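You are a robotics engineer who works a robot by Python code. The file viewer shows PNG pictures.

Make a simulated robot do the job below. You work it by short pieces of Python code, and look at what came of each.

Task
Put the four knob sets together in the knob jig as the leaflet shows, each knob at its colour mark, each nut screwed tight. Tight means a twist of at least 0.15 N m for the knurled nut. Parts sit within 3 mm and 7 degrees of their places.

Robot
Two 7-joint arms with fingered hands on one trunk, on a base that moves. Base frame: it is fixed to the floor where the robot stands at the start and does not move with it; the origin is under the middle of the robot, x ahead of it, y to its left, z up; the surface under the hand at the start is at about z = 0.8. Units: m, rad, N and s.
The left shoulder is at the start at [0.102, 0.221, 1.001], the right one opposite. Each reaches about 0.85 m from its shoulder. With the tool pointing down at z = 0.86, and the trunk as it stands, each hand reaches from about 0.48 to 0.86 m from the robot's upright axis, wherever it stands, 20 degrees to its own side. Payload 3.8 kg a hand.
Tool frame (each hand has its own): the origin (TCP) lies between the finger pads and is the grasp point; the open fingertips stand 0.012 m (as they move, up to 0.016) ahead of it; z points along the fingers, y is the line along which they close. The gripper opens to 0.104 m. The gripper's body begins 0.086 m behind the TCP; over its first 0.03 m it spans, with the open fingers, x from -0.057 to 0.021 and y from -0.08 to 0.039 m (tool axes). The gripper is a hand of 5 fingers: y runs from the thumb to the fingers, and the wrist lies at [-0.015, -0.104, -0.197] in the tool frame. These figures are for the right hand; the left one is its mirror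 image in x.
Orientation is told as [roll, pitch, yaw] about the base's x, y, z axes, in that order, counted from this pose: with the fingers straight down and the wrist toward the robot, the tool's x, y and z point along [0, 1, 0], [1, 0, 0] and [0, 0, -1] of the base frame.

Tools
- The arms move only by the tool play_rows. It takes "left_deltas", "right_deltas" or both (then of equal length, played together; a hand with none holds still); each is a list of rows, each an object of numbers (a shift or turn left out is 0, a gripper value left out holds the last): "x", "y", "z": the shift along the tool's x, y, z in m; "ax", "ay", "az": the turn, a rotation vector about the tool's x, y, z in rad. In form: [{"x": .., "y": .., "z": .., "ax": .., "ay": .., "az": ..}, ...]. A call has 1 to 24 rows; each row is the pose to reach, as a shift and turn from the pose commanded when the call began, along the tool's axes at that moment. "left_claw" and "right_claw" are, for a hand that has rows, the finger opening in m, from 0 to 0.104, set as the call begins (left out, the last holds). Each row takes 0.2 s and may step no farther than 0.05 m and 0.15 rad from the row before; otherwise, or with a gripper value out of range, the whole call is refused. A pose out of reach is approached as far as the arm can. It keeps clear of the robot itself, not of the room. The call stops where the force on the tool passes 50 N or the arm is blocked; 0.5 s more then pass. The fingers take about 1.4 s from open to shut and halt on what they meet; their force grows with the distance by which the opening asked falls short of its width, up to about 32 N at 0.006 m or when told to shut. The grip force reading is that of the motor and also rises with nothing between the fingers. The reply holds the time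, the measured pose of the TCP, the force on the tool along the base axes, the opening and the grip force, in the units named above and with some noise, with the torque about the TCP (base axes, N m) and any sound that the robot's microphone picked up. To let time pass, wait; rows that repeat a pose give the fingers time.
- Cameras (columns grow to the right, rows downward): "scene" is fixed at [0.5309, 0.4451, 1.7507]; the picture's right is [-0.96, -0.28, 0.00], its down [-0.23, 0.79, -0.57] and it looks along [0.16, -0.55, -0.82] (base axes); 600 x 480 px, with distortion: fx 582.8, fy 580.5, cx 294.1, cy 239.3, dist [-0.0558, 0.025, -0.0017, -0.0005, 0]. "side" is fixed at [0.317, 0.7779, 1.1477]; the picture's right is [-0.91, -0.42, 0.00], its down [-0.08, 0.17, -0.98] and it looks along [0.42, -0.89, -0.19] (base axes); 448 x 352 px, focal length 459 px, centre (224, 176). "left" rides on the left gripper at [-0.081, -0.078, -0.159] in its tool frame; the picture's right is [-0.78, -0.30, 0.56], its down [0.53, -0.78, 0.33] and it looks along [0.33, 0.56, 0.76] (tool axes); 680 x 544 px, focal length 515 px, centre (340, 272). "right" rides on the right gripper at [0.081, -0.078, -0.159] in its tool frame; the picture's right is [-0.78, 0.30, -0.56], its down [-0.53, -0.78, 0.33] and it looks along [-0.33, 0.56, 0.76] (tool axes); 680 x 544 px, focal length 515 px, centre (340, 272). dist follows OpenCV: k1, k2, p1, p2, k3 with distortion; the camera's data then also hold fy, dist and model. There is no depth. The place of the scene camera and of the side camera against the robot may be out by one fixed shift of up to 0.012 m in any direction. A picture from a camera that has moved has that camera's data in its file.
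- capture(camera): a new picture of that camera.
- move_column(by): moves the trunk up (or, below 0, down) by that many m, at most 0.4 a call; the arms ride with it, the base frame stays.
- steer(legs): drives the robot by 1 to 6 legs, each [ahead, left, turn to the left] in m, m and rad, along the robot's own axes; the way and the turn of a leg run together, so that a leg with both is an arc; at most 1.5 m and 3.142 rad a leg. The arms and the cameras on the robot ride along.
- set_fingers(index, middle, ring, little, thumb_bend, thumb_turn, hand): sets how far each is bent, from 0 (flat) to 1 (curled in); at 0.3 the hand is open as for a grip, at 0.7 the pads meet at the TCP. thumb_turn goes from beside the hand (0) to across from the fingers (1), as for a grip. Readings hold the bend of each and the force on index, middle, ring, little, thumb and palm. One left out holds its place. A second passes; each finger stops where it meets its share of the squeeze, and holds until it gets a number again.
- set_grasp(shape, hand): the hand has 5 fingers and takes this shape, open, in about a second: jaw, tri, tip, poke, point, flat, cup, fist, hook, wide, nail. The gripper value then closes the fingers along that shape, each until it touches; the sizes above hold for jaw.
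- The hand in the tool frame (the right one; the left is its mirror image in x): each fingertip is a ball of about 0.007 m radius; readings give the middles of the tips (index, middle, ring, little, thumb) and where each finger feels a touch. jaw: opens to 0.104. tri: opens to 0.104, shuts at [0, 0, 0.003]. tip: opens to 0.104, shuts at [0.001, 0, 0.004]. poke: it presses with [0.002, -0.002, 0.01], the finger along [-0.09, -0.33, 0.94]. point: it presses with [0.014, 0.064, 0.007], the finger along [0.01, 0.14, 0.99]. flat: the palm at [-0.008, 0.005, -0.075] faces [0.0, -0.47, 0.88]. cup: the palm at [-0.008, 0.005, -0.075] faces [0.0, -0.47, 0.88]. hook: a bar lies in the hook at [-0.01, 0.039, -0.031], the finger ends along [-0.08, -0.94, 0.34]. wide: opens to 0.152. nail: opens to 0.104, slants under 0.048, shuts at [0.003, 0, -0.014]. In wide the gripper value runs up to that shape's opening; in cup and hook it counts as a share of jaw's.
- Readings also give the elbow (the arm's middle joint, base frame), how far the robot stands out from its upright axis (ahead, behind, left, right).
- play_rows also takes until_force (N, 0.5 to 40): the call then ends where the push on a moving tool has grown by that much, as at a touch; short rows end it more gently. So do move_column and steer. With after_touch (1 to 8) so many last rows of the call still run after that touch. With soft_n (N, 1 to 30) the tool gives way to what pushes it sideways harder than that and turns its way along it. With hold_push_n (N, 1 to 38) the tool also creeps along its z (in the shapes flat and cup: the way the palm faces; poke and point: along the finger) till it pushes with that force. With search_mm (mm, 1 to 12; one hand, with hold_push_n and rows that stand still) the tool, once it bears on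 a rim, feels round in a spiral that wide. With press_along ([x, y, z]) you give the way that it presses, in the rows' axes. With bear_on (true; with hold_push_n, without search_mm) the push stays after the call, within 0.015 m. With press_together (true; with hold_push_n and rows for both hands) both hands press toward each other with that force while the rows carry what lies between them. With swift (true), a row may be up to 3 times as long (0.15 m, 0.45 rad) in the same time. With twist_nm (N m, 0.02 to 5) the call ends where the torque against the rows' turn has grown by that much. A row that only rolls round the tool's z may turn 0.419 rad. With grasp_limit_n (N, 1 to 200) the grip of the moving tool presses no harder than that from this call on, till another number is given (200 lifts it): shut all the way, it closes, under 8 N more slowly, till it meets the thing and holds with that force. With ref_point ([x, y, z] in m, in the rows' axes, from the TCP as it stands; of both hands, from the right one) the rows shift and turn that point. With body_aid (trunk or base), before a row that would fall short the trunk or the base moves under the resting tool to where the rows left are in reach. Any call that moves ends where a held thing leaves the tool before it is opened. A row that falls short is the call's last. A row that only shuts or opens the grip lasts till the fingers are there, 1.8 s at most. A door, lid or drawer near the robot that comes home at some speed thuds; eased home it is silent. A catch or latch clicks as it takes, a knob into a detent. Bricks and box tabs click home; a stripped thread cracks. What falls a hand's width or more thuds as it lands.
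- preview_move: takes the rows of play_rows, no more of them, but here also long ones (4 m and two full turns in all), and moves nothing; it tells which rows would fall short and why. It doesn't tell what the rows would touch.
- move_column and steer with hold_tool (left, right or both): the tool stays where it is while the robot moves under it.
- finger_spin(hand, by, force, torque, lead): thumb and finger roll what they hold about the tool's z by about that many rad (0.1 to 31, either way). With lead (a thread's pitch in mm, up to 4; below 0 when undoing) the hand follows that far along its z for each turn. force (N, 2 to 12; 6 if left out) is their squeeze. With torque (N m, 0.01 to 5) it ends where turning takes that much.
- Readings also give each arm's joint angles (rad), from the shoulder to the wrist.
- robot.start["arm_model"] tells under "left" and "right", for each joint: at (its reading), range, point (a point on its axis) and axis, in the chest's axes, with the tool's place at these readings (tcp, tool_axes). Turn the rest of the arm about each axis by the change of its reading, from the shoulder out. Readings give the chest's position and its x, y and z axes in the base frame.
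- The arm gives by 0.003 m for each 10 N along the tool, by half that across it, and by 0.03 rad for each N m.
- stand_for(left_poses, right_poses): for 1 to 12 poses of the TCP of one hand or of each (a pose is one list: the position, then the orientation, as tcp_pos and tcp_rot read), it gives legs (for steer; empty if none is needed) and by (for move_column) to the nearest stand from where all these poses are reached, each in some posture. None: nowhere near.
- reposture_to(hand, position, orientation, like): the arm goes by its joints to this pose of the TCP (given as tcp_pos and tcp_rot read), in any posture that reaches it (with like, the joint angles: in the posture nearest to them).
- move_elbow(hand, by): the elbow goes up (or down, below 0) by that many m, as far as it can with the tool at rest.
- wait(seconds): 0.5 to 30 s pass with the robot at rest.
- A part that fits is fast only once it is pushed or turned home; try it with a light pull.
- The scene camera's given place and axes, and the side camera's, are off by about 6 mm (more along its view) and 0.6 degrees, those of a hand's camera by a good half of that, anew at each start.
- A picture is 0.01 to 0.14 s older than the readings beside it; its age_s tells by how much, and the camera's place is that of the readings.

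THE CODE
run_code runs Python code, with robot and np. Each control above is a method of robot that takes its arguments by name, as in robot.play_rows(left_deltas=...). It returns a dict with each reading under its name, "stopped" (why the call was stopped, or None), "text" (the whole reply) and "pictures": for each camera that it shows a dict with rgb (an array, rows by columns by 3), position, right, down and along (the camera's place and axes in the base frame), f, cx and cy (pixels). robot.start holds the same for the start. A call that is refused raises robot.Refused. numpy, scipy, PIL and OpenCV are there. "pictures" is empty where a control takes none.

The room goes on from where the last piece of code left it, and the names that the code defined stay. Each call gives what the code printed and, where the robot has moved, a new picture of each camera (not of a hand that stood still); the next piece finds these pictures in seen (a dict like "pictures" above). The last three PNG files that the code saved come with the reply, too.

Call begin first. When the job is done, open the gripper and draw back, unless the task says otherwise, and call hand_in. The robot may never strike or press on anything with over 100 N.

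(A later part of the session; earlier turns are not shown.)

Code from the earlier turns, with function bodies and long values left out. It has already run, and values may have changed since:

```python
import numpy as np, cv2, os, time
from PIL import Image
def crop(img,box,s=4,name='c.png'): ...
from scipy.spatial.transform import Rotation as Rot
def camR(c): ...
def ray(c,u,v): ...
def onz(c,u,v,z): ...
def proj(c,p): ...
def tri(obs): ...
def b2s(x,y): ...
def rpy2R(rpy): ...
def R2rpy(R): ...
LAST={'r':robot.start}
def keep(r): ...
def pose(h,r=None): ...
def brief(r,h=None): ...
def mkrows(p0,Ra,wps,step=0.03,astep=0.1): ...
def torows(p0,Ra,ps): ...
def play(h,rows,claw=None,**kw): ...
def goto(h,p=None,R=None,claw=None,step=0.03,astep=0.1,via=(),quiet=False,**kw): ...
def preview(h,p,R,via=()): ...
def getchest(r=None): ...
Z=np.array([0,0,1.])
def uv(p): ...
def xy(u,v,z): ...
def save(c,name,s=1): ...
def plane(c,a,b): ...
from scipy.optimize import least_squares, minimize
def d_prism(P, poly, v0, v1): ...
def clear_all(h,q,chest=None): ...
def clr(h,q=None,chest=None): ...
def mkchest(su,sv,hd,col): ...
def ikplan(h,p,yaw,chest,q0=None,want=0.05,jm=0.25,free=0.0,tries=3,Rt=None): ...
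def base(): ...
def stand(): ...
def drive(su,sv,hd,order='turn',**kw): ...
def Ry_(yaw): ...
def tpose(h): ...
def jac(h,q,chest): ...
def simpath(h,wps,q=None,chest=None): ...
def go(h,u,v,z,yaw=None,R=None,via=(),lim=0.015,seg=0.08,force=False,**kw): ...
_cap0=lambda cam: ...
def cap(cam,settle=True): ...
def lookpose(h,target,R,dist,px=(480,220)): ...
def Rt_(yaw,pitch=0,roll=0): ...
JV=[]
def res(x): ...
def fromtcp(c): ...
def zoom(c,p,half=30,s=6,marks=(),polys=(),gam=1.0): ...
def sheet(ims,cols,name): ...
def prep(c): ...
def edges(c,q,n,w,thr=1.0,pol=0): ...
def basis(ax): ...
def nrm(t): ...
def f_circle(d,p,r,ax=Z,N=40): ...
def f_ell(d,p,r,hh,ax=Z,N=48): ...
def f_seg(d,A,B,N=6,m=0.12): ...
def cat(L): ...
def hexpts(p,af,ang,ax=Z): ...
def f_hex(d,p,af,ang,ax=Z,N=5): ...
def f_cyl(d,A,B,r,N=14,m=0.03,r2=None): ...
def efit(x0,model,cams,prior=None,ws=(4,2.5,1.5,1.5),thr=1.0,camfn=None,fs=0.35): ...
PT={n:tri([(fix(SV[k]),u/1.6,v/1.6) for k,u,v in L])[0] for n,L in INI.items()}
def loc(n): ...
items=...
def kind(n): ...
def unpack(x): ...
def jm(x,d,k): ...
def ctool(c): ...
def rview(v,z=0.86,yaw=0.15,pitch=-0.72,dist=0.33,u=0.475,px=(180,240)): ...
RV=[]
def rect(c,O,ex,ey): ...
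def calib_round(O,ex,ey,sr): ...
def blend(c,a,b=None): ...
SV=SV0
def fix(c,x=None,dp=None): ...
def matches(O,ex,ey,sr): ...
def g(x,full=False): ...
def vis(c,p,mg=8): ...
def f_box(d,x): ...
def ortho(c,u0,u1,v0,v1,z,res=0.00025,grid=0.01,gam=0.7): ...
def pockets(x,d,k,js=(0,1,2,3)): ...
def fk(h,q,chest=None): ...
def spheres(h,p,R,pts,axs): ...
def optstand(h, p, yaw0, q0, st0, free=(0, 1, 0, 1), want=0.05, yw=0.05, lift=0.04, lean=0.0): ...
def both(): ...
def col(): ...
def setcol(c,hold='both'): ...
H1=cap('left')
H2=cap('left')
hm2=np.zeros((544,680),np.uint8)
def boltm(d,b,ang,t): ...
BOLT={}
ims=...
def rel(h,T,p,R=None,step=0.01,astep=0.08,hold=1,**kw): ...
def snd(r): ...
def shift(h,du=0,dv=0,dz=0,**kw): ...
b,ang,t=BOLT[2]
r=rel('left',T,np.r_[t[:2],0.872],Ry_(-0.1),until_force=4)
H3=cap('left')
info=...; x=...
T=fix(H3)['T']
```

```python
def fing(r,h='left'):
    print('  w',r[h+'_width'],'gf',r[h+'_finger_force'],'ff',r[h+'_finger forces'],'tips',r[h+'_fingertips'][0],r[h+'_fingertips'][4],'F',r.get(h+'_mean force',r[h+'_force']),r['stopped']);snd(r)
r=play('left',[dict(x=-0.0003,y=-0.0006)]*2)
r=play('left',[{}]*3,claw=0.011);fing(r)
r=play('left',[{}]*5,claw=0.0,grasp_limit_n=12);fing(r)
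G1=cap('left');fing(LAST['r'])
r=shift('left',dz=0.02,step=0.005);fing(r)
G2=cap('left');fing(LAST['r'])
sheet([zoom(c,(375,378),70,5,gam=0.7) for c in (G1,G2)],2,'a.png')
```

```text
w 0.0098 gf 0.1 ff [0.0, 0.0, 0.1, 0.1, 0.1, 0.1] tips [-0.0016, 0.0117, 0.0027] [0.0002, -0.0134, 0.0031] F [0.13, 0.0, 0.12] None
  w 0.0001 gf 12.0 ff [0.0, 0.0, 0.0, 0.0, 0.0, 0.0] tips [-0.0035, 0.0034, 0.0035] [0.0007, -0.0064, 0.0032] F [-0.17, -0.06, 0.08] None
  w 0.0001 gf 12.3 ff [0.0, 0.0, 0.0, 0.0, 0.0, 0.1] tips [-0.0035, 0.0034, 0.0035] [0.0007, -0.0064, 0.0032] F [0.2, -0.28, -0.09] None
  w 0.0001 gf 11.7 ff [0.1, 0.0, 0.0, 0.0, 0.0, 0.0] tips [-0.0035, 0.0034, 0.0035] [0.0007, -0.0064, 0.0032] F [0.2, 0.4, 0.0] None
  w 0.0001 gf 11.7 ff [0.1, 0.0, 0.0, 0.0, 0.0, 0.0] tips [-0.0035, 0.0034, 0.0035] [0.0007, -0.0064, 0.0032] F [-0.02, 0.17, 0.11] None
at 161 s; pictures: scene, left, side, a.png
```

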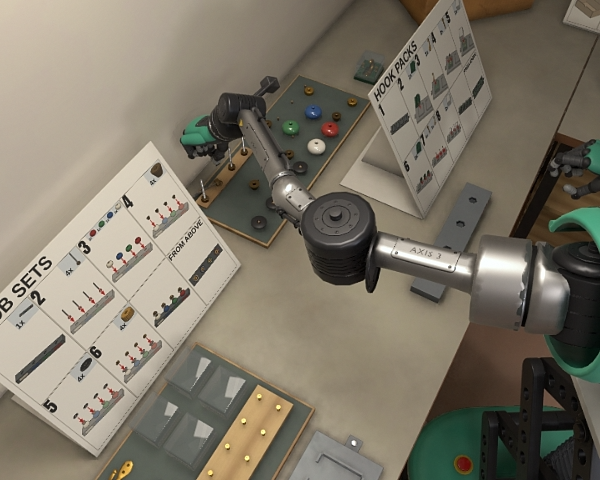

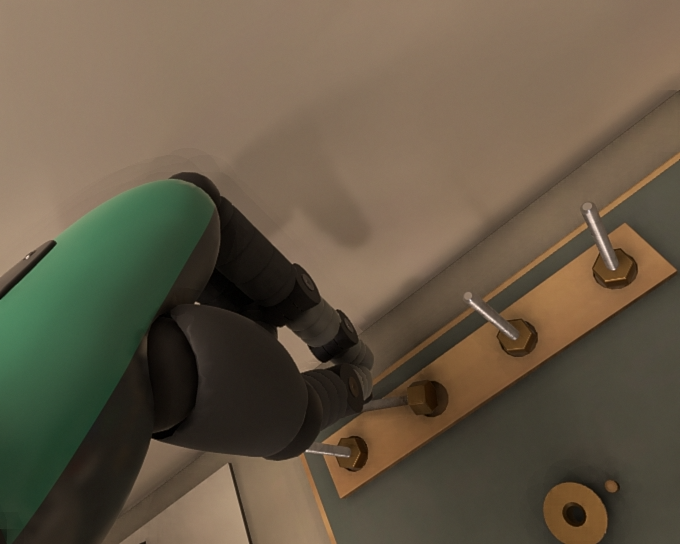

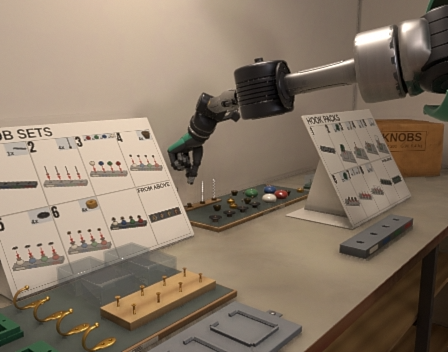

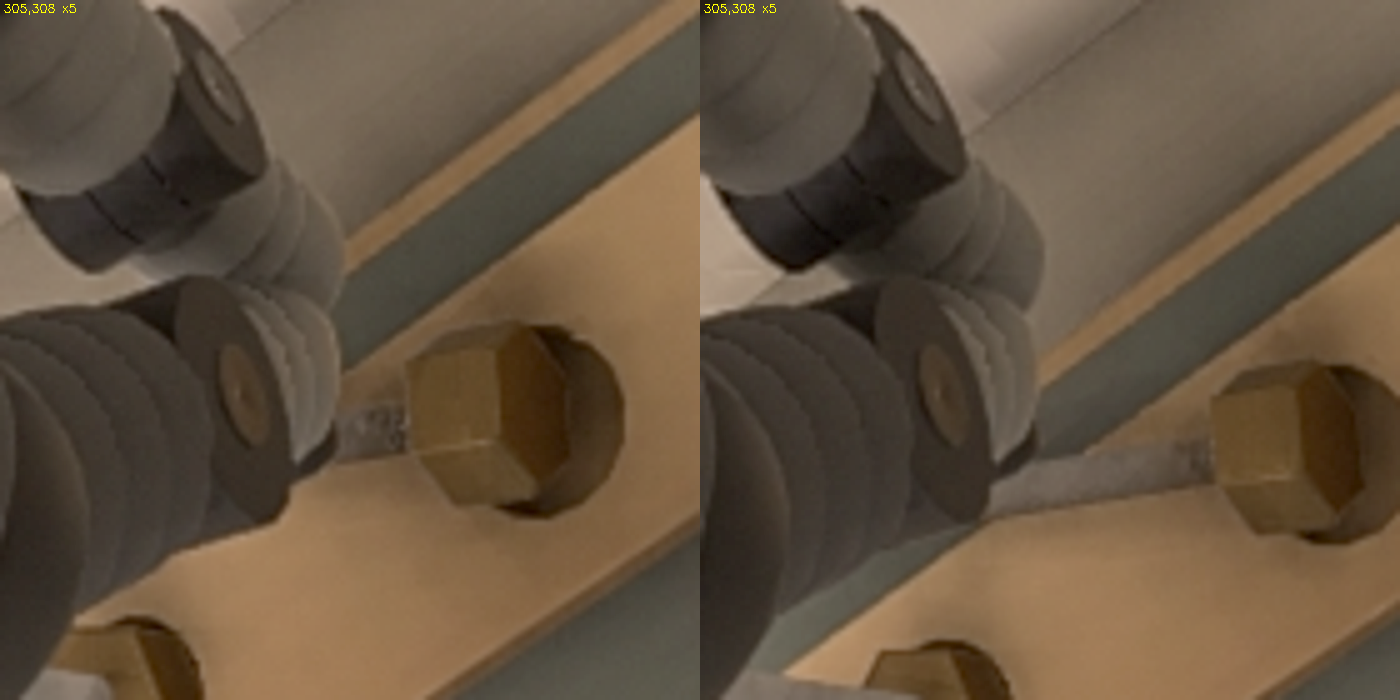

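```python
r=shift('left',dz=0.025,step=0.008)
r=play('left',[{}]*3,claw=0.024,grasp_limit_n=12)
go('left',0.93,0.0,0.935,-0.1,lim=0.01);F1=cap('left')
go('left',0.89,0.02,0.935,0.25,lim=0.01);F2=cap('left')
save(F1,'a.png',2);save(F2,'b.png',2)
```

```text
left at [0.9288 0.0006 0.9357] -0.101 {'hook': (0.152, 'cam'), 'knob': (0.037, 'lit'), 'wall': (0.038, 'idx'), 'table': (0.25, 'wrist')} q [1.065, 1.445, -1.028, 1.178, 1.08, -0.99, 0.798]
left at [0.8891 0.0202 0.9359] 0.249 {'hook': (0.14, 'cam'), 'knob': (0.015, 'lit'), 'wall': (0.078, 'idx'), 'table': (0.246, 'wrist')} q [1.023, 1.527, -1.045, 1.407, 0.937, -1.218, 1.307]
at 167 s; pictures: scene, left, side, a.png, b.png
```

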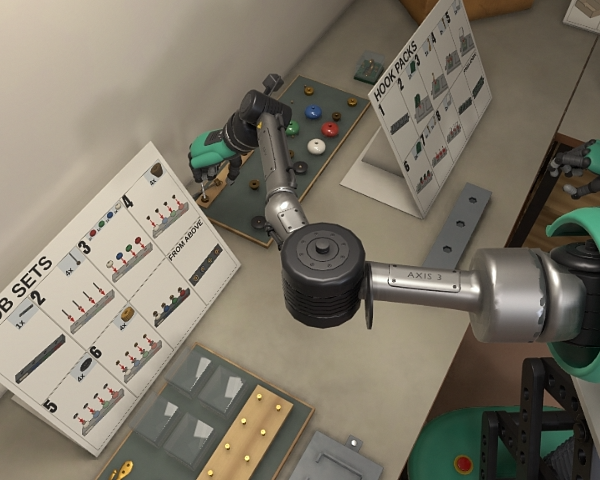

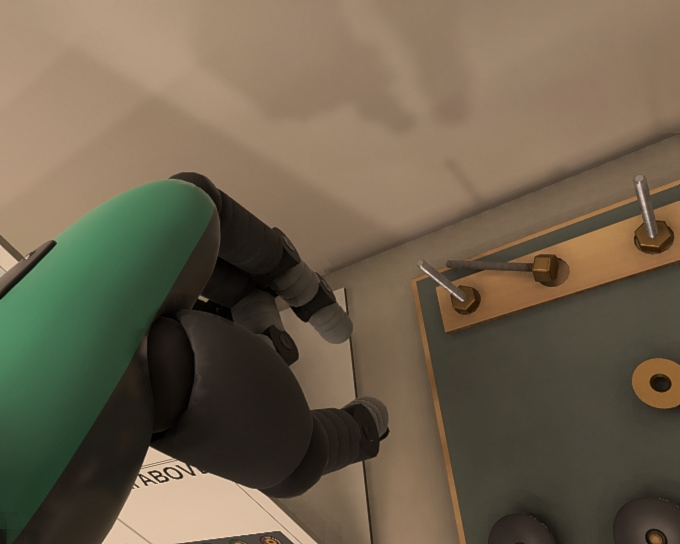

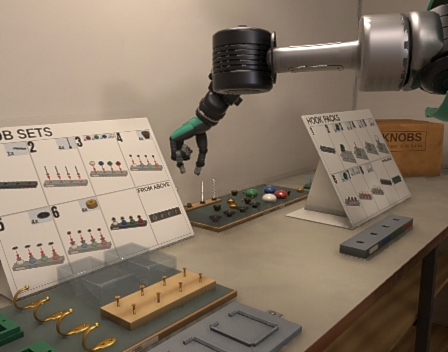

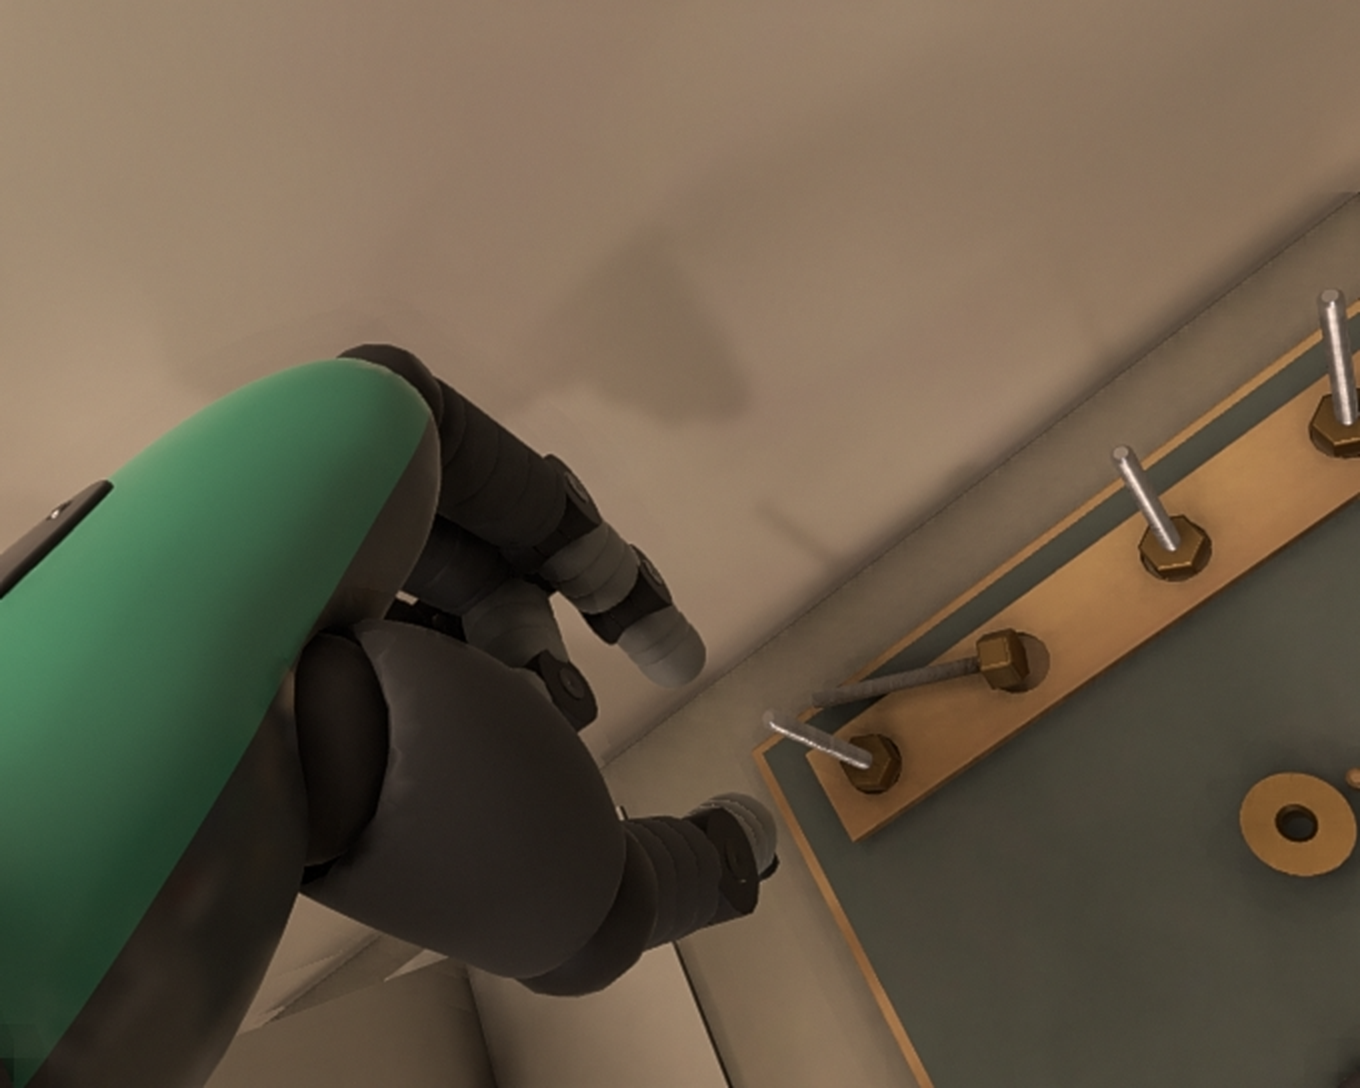

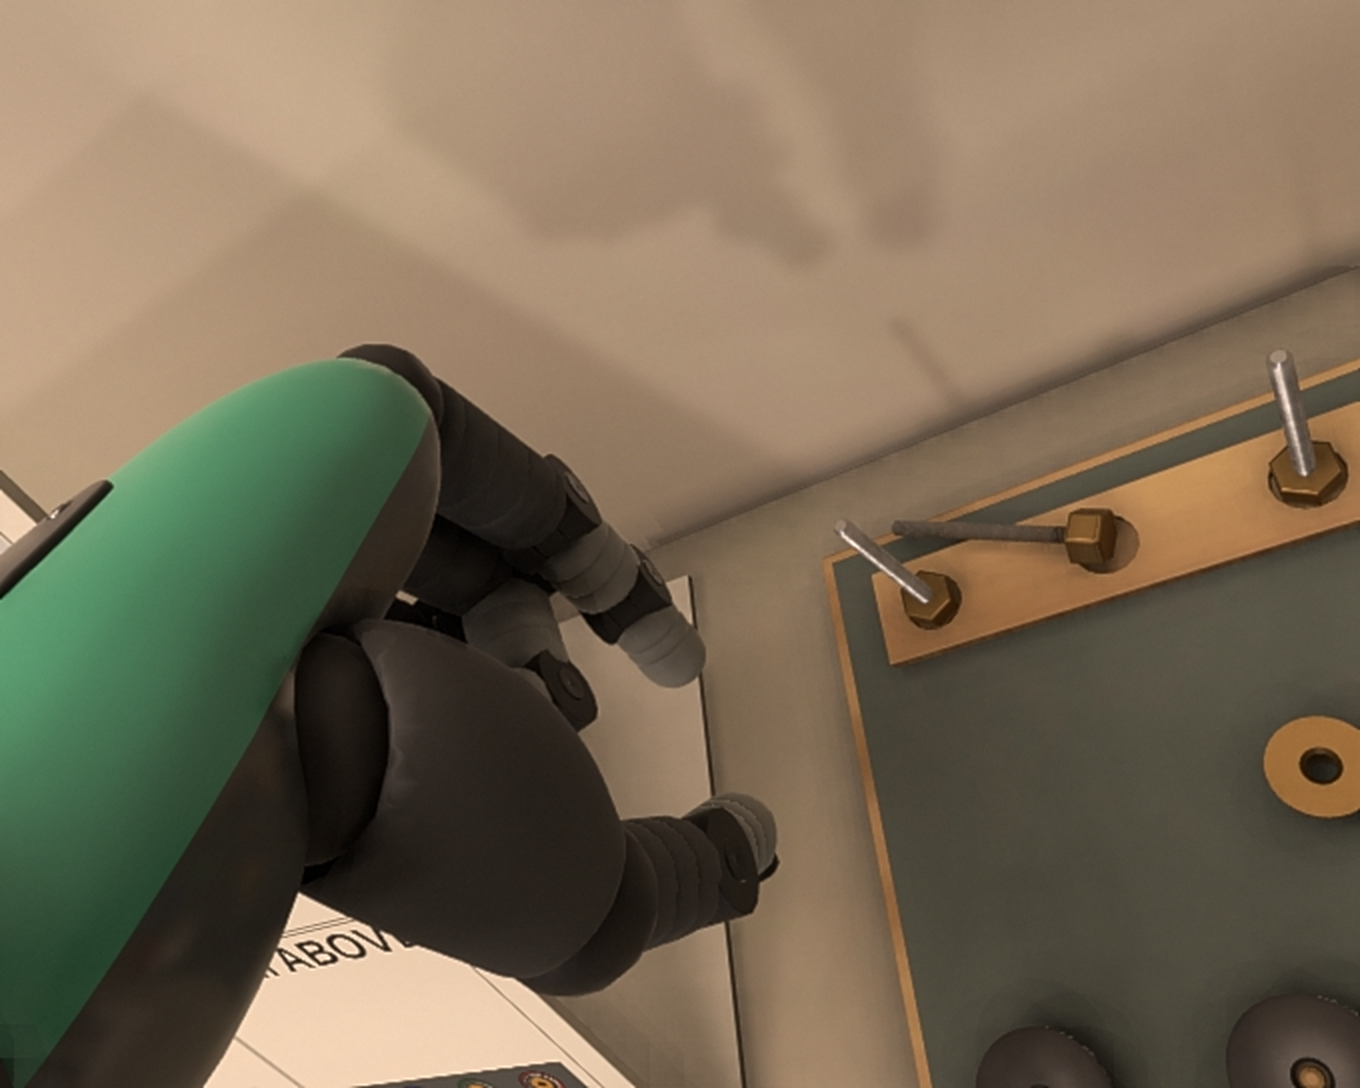

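```python
for c in (F1,F2,G2): c['mask']=hm2>0
go('left',0.90,-0.06,0.925,-0.55,via=[(0.88,-0.02,0.935,0.0)],lim=0.01);F3=cap('left');F3['mask']=hm2>0
go('left',0.92,0.0,0.925,-0.3,R=Rt_(-0.3,-0.2,0.25),lim=0.01);F4=cap('left');F4['mask']=hm2>0
tp,e=tri([(fix(F1),815/2,699/2),(fix(F2),893/2,527/2)]);jn,e2=tri([(fix(F1),978/2,664/2),(fix(F2),1066/2,535/2)]);print(uv(tp),e,uv(jn),e2,np.linalg.norm(tp-jn))
sheet([zoom(c,(tp+jn)/2,55,6,marks=[tp,jn],gam=0.6) for c in (F1,F2,F3,F4)],2,'a.png')
```

```text
left at [ 0.8987 -0.0611  0.9232] -0.549 {'hook': (0.099, 'cam'), 'knob': (0.088, 'palm'), 'wall': (0.056, 'lit'), 'table': (0.242, 'wrist')} q [1.021, 1.405, -0.988, 1.197, 1.302, -0.857, 0.33]
left at [ 0.92   -0.0015  0.9245] -0.308 {'hook': (0.095, 'cam'), 'knob': (0.055, 'lit'), 'wall': (0.058, 'idx'), 'table': (0.205, 'wrist')} q [0.932, 1.525, -1.059, 1.428, 0.709, -0.895, 0.965]
[0.9703 0.0063 0.8366] [array([-0.0051,  0.0148]), array([ 0.0092, -0.0125])] [ 0.9592 -0.035   0.8172] [array([ 0.3404, -0.817 ]), array([-0.6097,  0.6878])] 0.04697669697883257
at 173 s; pictures: scene, left, side, a.png
```

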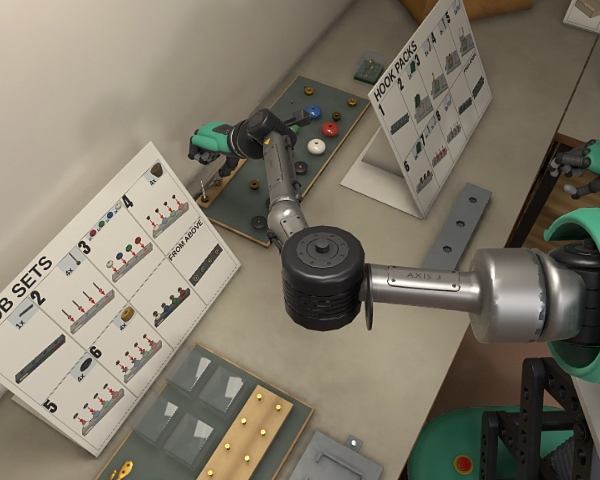

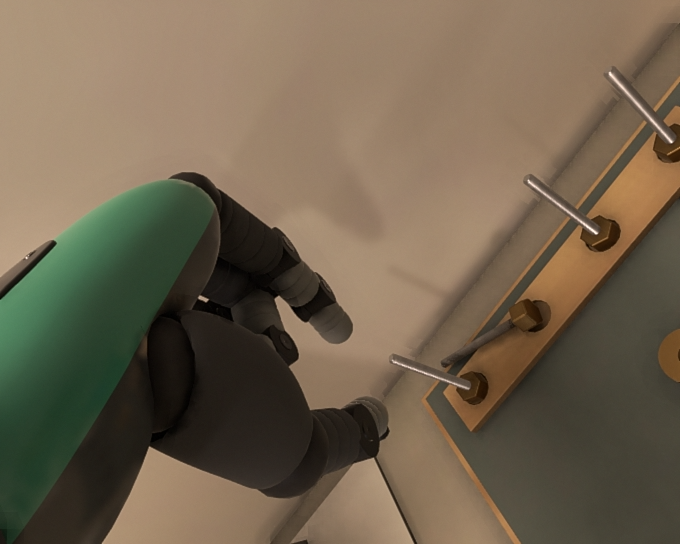

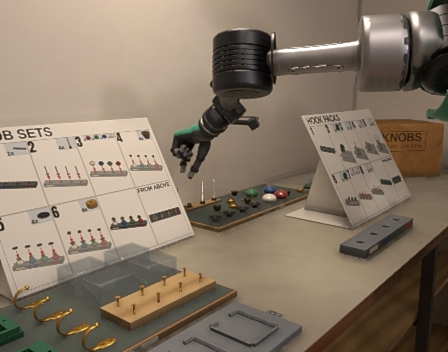

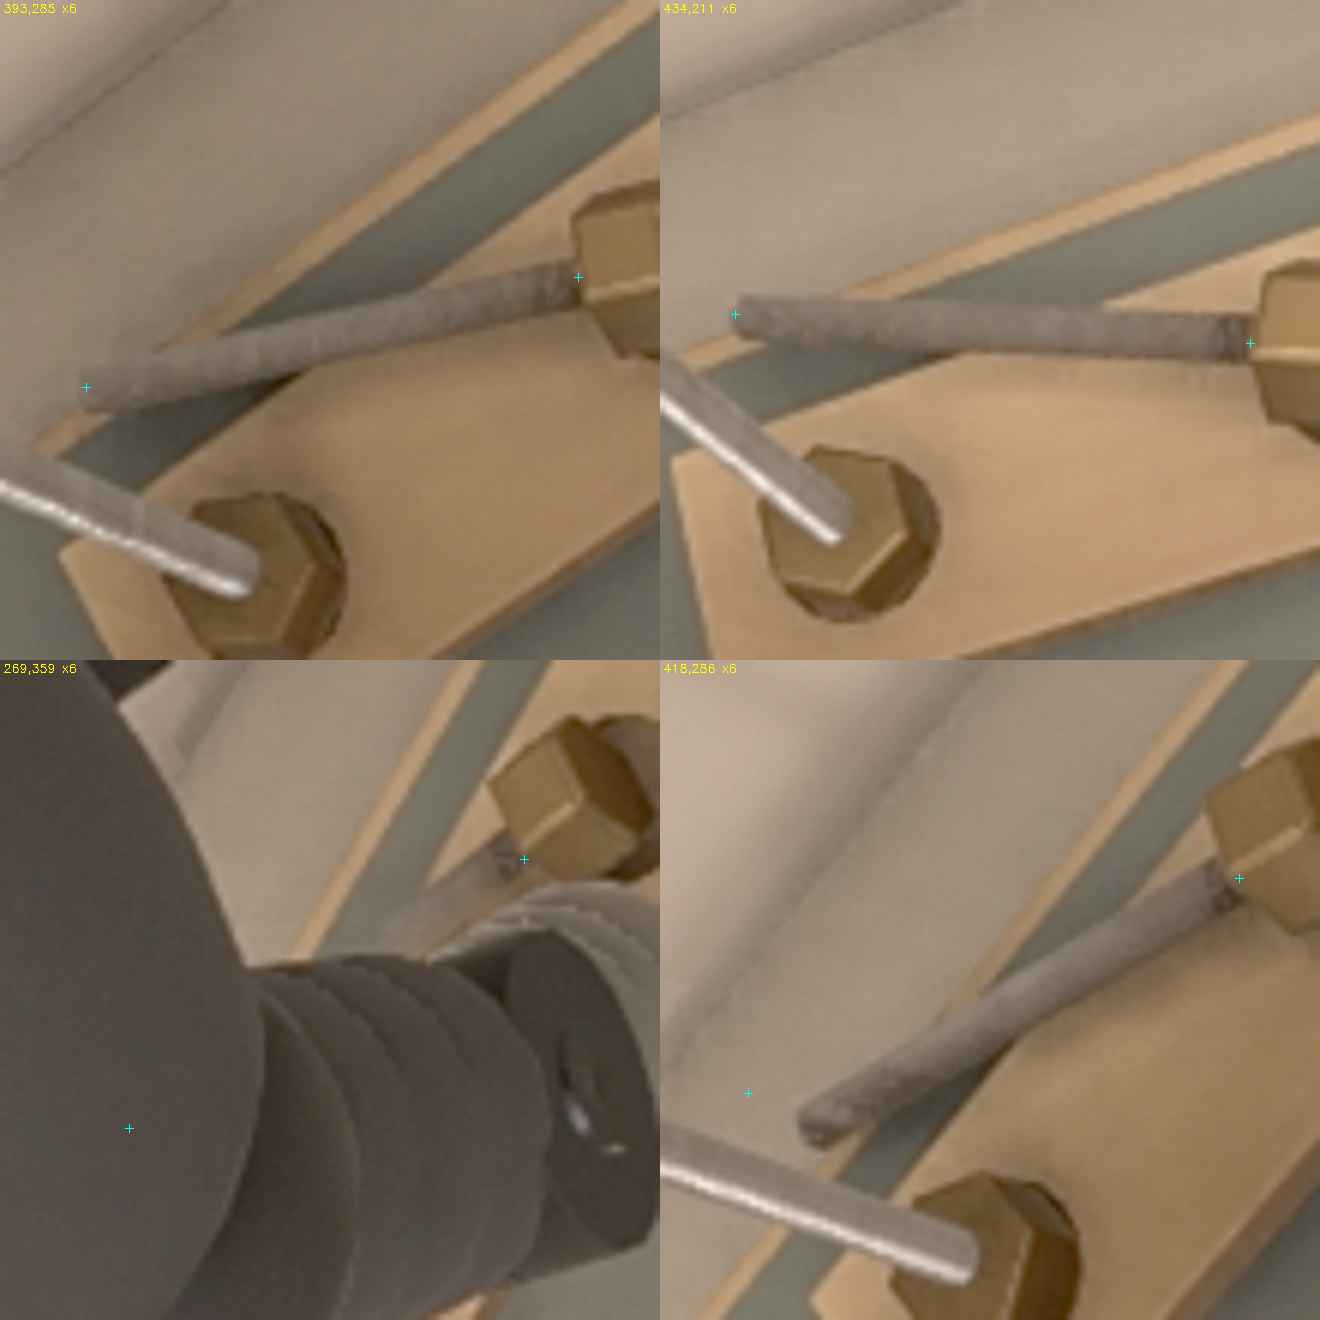

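```python
def shape(n,d,p):
    t=kind(n)
    if t=='w':return f_circle(d,p,0.0158,N=32)
    if t=='c':return f_circle(d,p,0.0109,N=32)
    if t=='n':return f_circle(d,p,0.0108,N=32)
    if t=='k':return f_ell(d,p,0.0194,0.0133,N=32)
    if t=='b':return f_hex(d,p,0.014,0.0,N=5)
    if t=='j':return f_hex(d,p,0.0168,-0.004,N=5)
def obs2d(c,n,p=None,ws=(3.5,2,1.2),minok=0.55,sh=None):
    """pixel of the thing's centre, by shifting its outline in the picture"""
    p=PT[n] if p is None else p
    if not vis(c,p,4): return None
    d=fix(c);q,nn=(sh(d,p) if sh else shape(n,d,p));t=np.zeros(2)
    for w in ws:
        e,ok=edges(c,q+t,nn,w,1.2)
        if ok.mean()<minok*0.7:return None
        rr=((e-q)*nn).sum(1)
        for it in range(8):
            res=rr-nn@t;wt=ok/(1+(res/max(0.3,w/4))**2);A=(nn*wt[:,None]).T@nn;t=np.linalg.solve(A+1e-6*np.eye(2),(nn*wt[:,None]).T@rr)
    res=rr-nn@t;good=ok&(np.abs(res)<0.7)
    if good.mean()<minok or np.linalg.eigvalsh(nn[good].T@nn[good])[0]<0.12*len(q):return None
    return proj(d,p)+t
SIG=np.array([0.0006]*3+[0.001]*3)
def register(c,names_,verbose=False,ws=(3.5,2,1.2)):
    for rnd in range(2):
        ob=[(n,obs2d(c,n,ws=ws)) for n in names_];ob=[(n,q) for n,q in ob if q is not None]
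        if not ob: print('no landmarks');return None
        Pn=np.array([PT[n] for n,_ in ob]);Qn=np.array([q for _,q in ob])
        def f(dp):
            e=(proj(fix(c,None,dp),Pn)-Qn).ravel()/0.25;return np.r_[np.sign(e)*np.sqrt(2*np.log1p(e**2/2)),dp/SIG]
        o=least_squares(f,c.get('dp',np.zeros(6)),x_scale=1e-3);c['dp']=o.x
    e=proj(fix(c),Pn)-Qn
    if verbose:print('reg',[n for n,_ in ob],np.round(o.x*1000,1),np.round(np.abs(e).max(1),1))
    return ob
for i in (2,3,4): PT[f'b{i}']=BOLT[i][0]+xy(-0.0007,0,0.001)
PT['b1']=PT['b2']+xy(-0.0003,0.05,0)
TV=SV+[H1,H2,H3,G2,F1,F2,F3,F4];tray=[n for n in items if kind(n)!='j']
def mapba(TV,nm,skip=lambda k,n:False):
    ob=[(k,nm.index(n),obs2d(c,n)) for k,c in enumerate(TV) for n in nm if not skip(k,n)];ob=[o for o in ob if o[2] is not None]
    K=np.array([o[0] for o in ob]);I=np.array([o[1] for o in ob]);Q=np.array([o[2] for o in ob]);P0=np.array([PT[n] for n in nm]);kinds=np.array([kind(n) for n in nm]);N=len(nm)
    def f(x,raw=False):
        Pn=x[:3*N].reshape(-1,3);dp=x[3*N:].reshape(-1,6);e=np.zeros((len(K),2))
        for k,c in enumerate(TV):
            s=K==k
            if s.any():e[s]=proj(fix(c,None,dp[k]),Pn[I[s]])-Q[s]
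        if raw:return e
        e=e.ravel()/0.2;zz=np.concatenate([Pn[kinds==t,2]-Pn[kinds==t,2].mean() for t in set(kinds)])
        return np.r_[np.sign(e)*np.sqrt(2*np.log1p(e**2/2)),(dp/SIG).ravel(),zz/0.0001,(Pn-P0).ravel()/0.01]
    o=least_squares(f,np.r_[P0.ravel(),np.array([c.get('dp',np.zeros(6)) for c in TV]).ravel()],x_scale=1e-3,max_nfev=20)
    for i,n in enumerate(nm):PT[n]=o.x[3*i:3*i+3].copy()
    for c,dp in zip(TV,o.x[3*N:].reshape(-1,6)):c['dp']=dp.copy()
    e=f(o.x,True);print(len(ob),'median',np.median(np.abs(e)),'max',np.abs(e).max(),np.bincount(K),np.round(o.x[3*N:].reshape(-1,6).std(0)*1000,2))
t0=time.time()
for it in range(2): mapba(TV,tray,lambda k,n:(n=='b2' and k>=9) or (k==0 and n=='n4'))
for n in tray:print(n,uv(PT[n]),end='; ')
print(time.time()-t0)
for c in (H2,H3): T=fix(c)['T'];print('bolt in tool',T[1].T@(PT['b2']+Z*0.045-T[0]))
```

```text
108 median 0.05368134820139403 max 0.6064472377283892 [15 14 14 14  9  9  6  4  4  2  3  3  9  2] [0.46 0.43 0.42 0.46 0.17 0.58]
108 median 0.056164250917191794 max 0.5656592828532894 [15 14 14 14  9  9  6  4  4  2  3  3  9  2] [0.47 0.44 0.43 0.45 0.19 0.6 ]
w1 [0.8225 0.0043 0.825 ]; w2 [ 0.8229 -0.0517  0.825 ]; w3 [ 0.8234 -0.1076  0.825 ]; w4 [ 0.8238 -0.1635  0.825 ]; c1 [ 0.8826 -0.0739  0.8267]; c2 [ 0.863  -0.1836  0.8268]; c3 [ 0.9529 -0.2395  0.8268]; c4 [ 0.8289 -0.3387  0.8268]; n1 [ 0.8652 -0.1232  0.8224]; n2 [ 0.9053 -0.1611  0.8224]; n3 [ 0.9277 -0.3883  0.8224]; n4 [ 0.8211 -0.4038  0.8224]; white [ 0.8221 -0.2314  0.8257]; red [ 0.8214 -0.2924  0.8257]; blue [ 0.8813 -0.3241  0.8257]; green [ 0.9003 -0.2547  0.8257]; b1 [0.9523 0.0054 0.8237]; b2 [ 0.9527 -0.0446  0.8237]; b3 [ 0.9532 -0.0944  0.8237]; b4 [ 0.9535 -0.1445  0.8237]; 10.307753086090088
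bolt in tool [0.0003 0.0014 0.0357]
bolt in tool [-0.0005 -0.0007  0.0031]
at 173 s; pictures: none, as the robot has not moved
```

```python
BL,HH=0.056,0.0095
def bframe(x):
    """x: junction(3), rotvec(3) -> p,R with R[:,2] from head to tip"""
    return x[:3],cv2.Rodrigues(np.asarray(x[3:6],float))[0]
def f_bolt(d,p,R,L=None,H=None,vis_from=None,s0=0.1,s1=0.95,N=12):
    L=L or BL;H=H or HH;t=np.arange(7)*np.pi/3;ring=0.014/np.sqrt(3)*np.c_[np.cos(t),np.sin(t),0*t]@R.T;ax=R[:,2]
    top=p+ring;bot=top-ax*H;o,p_,R_=vis_from if vis_from is not None else (np.array(d['position']),p,R)
    vd=R_.T@(o-p_);vd/=np.linalg.norm(vd);fv=[np.cos(a+np.pi/6)*vd[0]+np.sin(a+np.pi/6)*vd[1]>0.05 for a in t[:6]];Ls=[]
    for i in range(6):
        if vd[2]>0.05 or fv[i]:Ls.append(f_seg(d,top[i],top[i+1],3,0.2))
        if vd[2]<-0.05 or fv[i]:Ls.append(f_seg(d,bot[i],bot[i+1],3,0.2))
        if fv[i] or fv[i-1]:Ls.append(f_seg(d,top[i],bot[i],3,0.2))
    Ls.append(f_cyl(d,p+ax*L*s0,p+ax*L*s1,0.0025,N=N))
    return cat(Ls)
def fitbolt(cams,p,R,ws=(3,2,1.2),prior=None,free_size=False,**kw):
    for rep in range(2):
        vf=[(np.array(fix(c)['position']),p,R) for c in cams];p0,R0_=p,R
        def un(x):return p0+x[:3],cv2.Rodrigues(x[3:6]*30)[0]@R0_
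        def pr(x):
            a=np.r_[x[:6]*20,x[6]*(20 if free_size else 1e4)]
            return a if prior is None else np.r_[a,prior(*un(x))]
        x,info,sd=efit(np.zeros(7),lambda x,d,k:f_bolt(d,*un(x),H=HH+x[6],vis_from=vf[k],**kw),cams,prior=pr,ws=ws if rep==0 else ws[-1:],thr=1.0)
        p,R=un(x)
    return p,R,info,x[6]
def Rax(ax,roll):
    a,b,z=basis(ax);return np.array([np.cos(roll)*a+np.sin(roll)*b,-np.sin(roll)*a+np.cos(roll)*b,z]).T
tp,e=tri([(fix(F1),393+84/6,285+391/6),(fix(F2),434+(735-660)/6,211+316/6),(fix(F4),418+(808-660)/6,286+(1130-660)/6)]);print(uv(tp),e)
hb,e=tri([(fix(F1),1020/2,657/2),(fix(F2),1108/2,537/2),(fix(F4),533,310),(fix(F3),269+605/6,359+(780-660)/6)]);print(uv(hb),e,np.linalg.norm(tp-hb))
ax=(tp-hb)/np.linalg.norm(tp-hb);best=None
for roll in (0,0.26,0.52,0.78):
    p,R,info,dh=fitbolt([F1,F2,F3,F4],hb+ax*HH,Rax(ax,roll),free_size=True);sc=sum(i[2] for i in info);print(uv(p),uv(R[:,2]),info,dh)
    if best is None or sc<best[0]:best=(sc,p,R,dh)
_,p,R,dh=best;LB=(p,R);print([uv(R[:,i]) for i in range(3)])
sheet([zoom(c,p+R[:,2]*0.015,60,5,marks=[p+R[:,2]*BL],polys=[f_bolt(fix(c),p,R,H=HH+dh)[0]],gam=0.6) for c in (F1,F2,F3,F4)],2,'a.png')
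```

```text
[0.9794 0.0117 0.8185] [array([-0.4182,  0.1843]), array([ 0.4973, -0.0319]), array([-0.0552, -0.0107])]
[ 0.9511 -0.0466  0.8244] [array([-0.1606, -0.4269]), array([0.0438, 0.567 ]), array([-0.5422,  0.5836]), array([ 0.2781, -0.6337])] 0.06512824500837486
[ 0.9559 -0.0384  0.8217] [ 0.4142  0.909  -0.0459] [(53, 63, 0.25), (54, 63, 0.36), (27, 63, 0.18), (47, 57, 0.22)] -0.0004926822784773902
[ 0.9562 -0.0383  0.8212] [ 0.4106  0.9109 -0.0398] [(51, 63, 0.23), (51, 63, 0.3), (23, 57, 0.28), (51, 63, 0.29)] -0.000519770292960888
[ 0.9561 -0.0382  0.8214] [ 0.4096  0.9117 -0.0305] [(49, 63, 0.26), (54, 63, 0.29), (22, 63, 0.17), (45, 63, 0.28)] -0.0004591141225727393
[ 0.956  -0.0384  0.8217] [ 0.4136  0.9094 -0.0442] [(52, 63, 0.26), (53, 63, 0.35), (28, 63, 0.17), (47, 57, 0.26)] -0.0005246658083325412
[array([ 0.8309, -0.3867, -0.4   ]), array([-0.3765,  0.1385, -0.916 ]), array([ 0.4096,  0.9117, -0.0305])]
at 173 s; pictures: a.png
```

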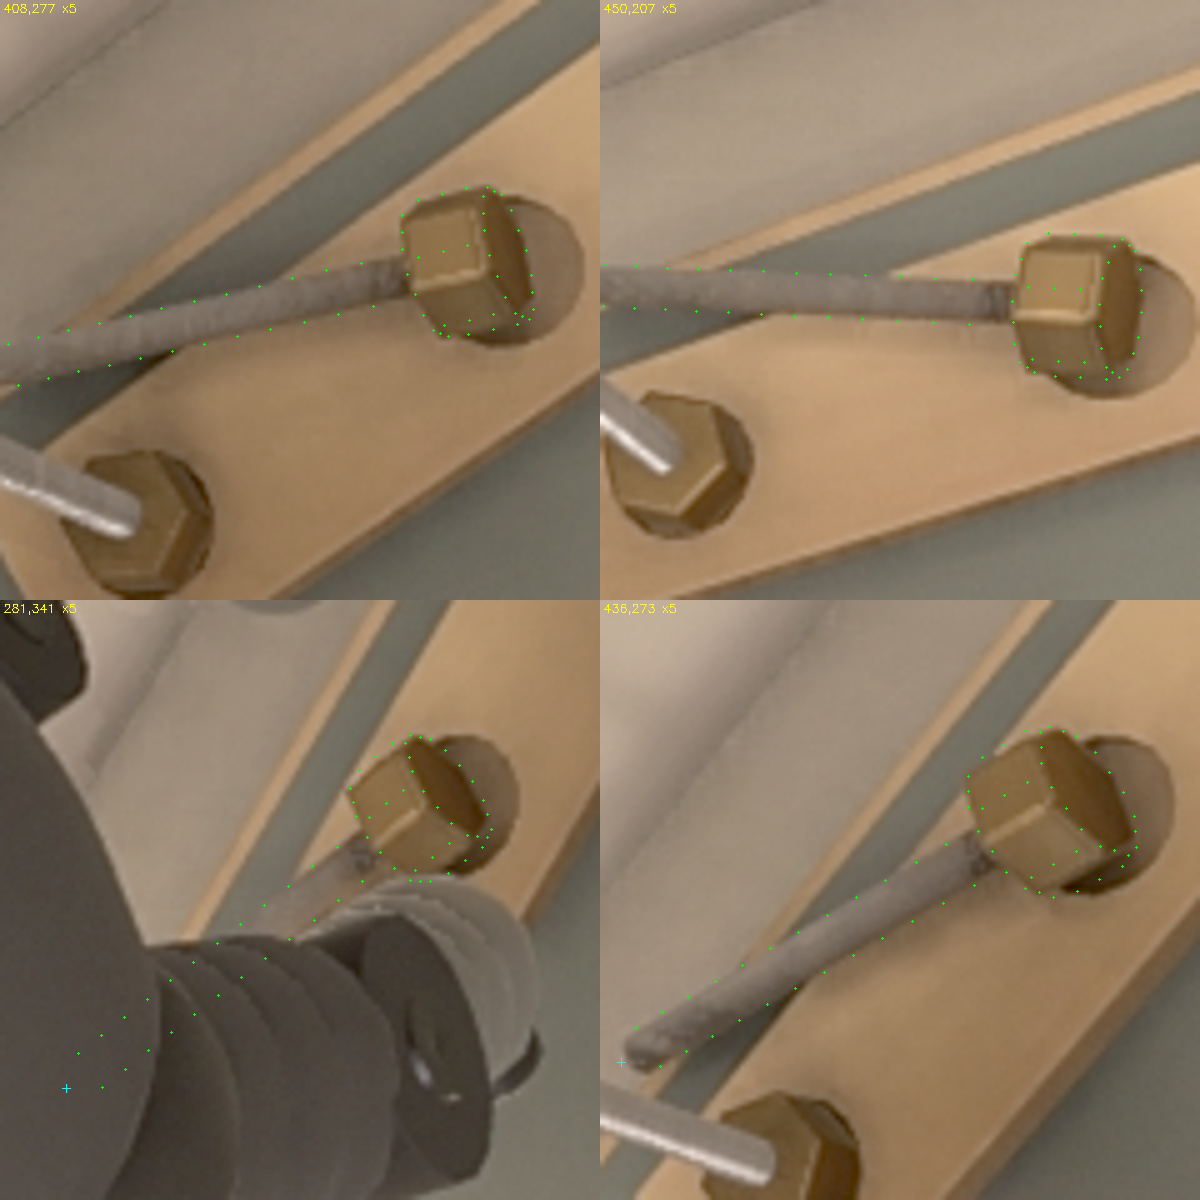

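```python
HH=0.009;BL=0.055
best=None
for roll in (0.0,0.1,-0.1):
    p,R,info,dh=fitbolt([F1,F2,F3,F4],hb+ax*HH,Rax(ax,roll)@np.eye(3),ws=(2,1.5,1.2),prior=lambda p,R:np.r_[np.sin(3*np.arctan2(R[2,0],np.hypot(R[0,0],R[1,0])))*3]);print(uv(p),[uv(R[:,i]) for i in (0,2)],info)
LB=(p,R)
sheet([zoom(c,p+R[:,2]*0.005,40,6,marks=[p+R[:,2]*BL],polys=[f_bolt(fix(c),p,R)[0]],gam=0.6) for c in (F1,F2,F3,F4)],2,'b.png')
T=fix(JV[1])['T']
def toolgrid(c,T,x,y0=-0.07,y1=0.06,z0=-0.1,z1=0.02,res=0.0002):
    yy,zz=np.meshgrid(np.arange(y0,y1,res),np.arange(z0,z1,res));G=T[0]+np.stack([x+0*yy,yy,zz],-1)@T[1].T
    q=proj(fix(c),G).astype(np.float32)-0.5;a=cv2.remap(np.asarray(c['rgb']).astype(np.uint8),q[...,0],q[...,1],cv2.INTER_CUBIC);a=(255*(a/255.)**0.55).astype(np.uint8)
    for y in np.arange(-0.06,y1,0.02):
        for z in np.arange(-0.1,z1,0.02):
            k=(int((y-y0)/res),int((z-z0)/res));cv2.drawMarker(a,k,(0,255,255),cv2.MARKER_CROSS,7,1)
            cv2.putText(a,'%d,%d'%(round(y*1000),round(z*1000)),(k[0]+3,k[1]-3),0,0.3,(0,255,255),1)
    return a
print(T[1].T@(fix(RV[4])['position']-T[0]),T[1].T@(fix(RV[2])['position']-T[0]))
sheet([toolgrid(RV[4],T,0.0),toolgrid(RV[4],T,0.012)],2,'a.png')
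```

```text
[ 0.9562 -0.0382  0.8214] [array([ 0.9121, -0.4088,  0.0314]), array([ 0.4098,  0.9114, -0.0371])] [(59, 63, 0.3), (61, 63, 0.3), (33, 63, 0.19), (56, 57, 0.24)]
[ 0.9563 -0.0381  0.8213] [array([ 0.9132, -0.4062,  0.0327]), array([ 0.4072,  0.9127, -0.0334])] [(60, 63, 0.31), (60, 63, 0.26), (34, 63, 0.19), (57, 57, 0.22)]
[ 0.9562 -0.0381  0.8213] [array([ 0.9123, -0.4084,  0.0311]), array([ 0.4094,  0.9116, -0.0365])] [(60, 63, 0.32), (60, 63, 0.29), (33, 63, 0.19), (56, 57, 0.23)]
[-0.3057  0.0274 -0.0429] [-0.2849 -0.059  -0.0921]
at 173 s; pictures: b.png, a.png
```

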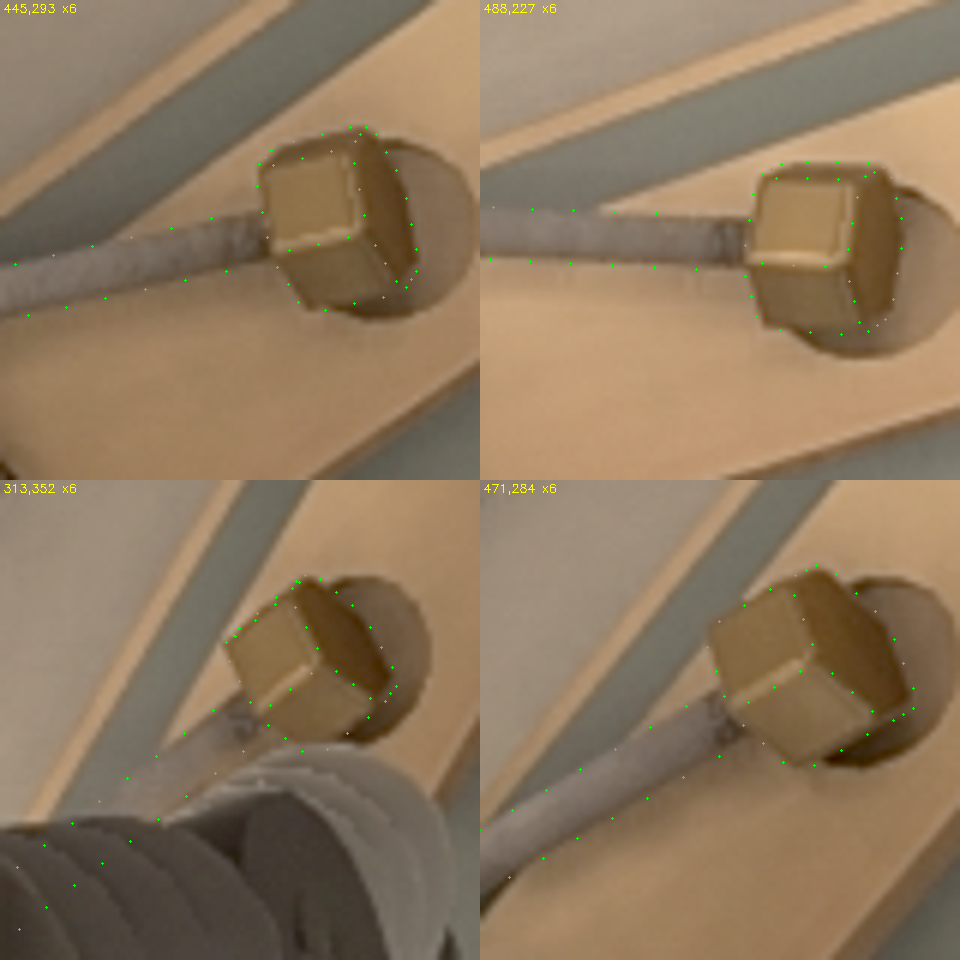

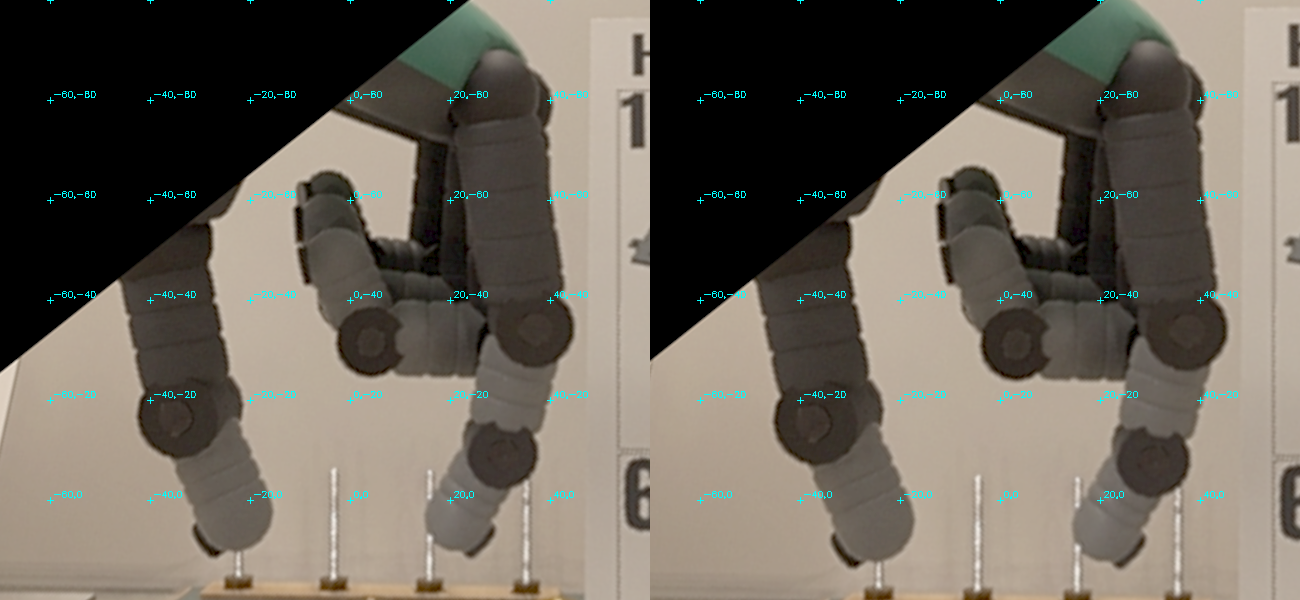

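```python
def look(lm=None,h='left',mask=None,verbose=False):
    c=cap(h);c['mask']=(hm2>0) if mask is None else mask
    if lm: register(c,lm,verbose)
    return c
def Rl(yaw,beta=0,alpha=0): return Ry_(yaw)@Rot.from_rotvec([0,beta,0]).as_matrix()@Rot.from_rotvec([alpha,0,0]).as_matrix()
tray.remove('b2')
hc=LB[0]-LB[1][:,2]*0.0042;Rg=Rl(-0.42,0.12);tg=np.r_[hc[:2],0.825]-Rg[:,2]*0.0035;print(uv(tg))
r=play('left',[{}]*2,claw=0.045);r=play('left',[{}]*3,claw=0.023);fing(r)
go('left',*uv(tg+Z*0.075),R=Rg,lim=0.005)
c=look(tray,verbose=True)
r=rel('left',fix(c)['T'],tg+Z*0.025,Rg,until_force=3);c=look(tray,verbose=True);T=fix(c)['T'];print(uv(T[0]-tg),clr('left'))
save(c,'a.png',2)
```

```text
[ 0.9544 -0.0423  0.8285]
  w 0.0214 gf 0.0 ff [0.0, 0.0, 0.0, 0.0, 0.0, 0.0] tips [-0.0001, 0.0174, 0.0038] [0.0004, -0.0187, 0.0039] F [-0.06, 0.08, -0.01] None
left at [ 0.9558 -0.0402  0.9044] -0.41 {'hook': (0.135, 'cam'), 'knob': (0.072, 'body'), 'wall': (0.007, 'lit'), 'table': (0.222, 'wrist')} q [1.11, 1.194, -0.955, 0.852, 1.079, -0.911, 0.293]
reg ['c1', 'b1', 'b3', 'b4'] [-0.5 -0.4  0.1 -0.1  0.2  0.1] [0.  0.1 0.  0.1]
reg ['c1', 'b3', 'b4'] [ 0.1  0.4 -0.2  0.2  0.1 -0.5] [0.1 0.  0.1]
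[-0.0018  0.0001  0.0254] {'hook': (0.13, 'cam'), 'knob': (0.062, 'wrist'), 'wall': (0.01, 'lit'), 'table': (0.171, 'wrist')}
at 181 s; pictures: scene, left, side, a.png
```

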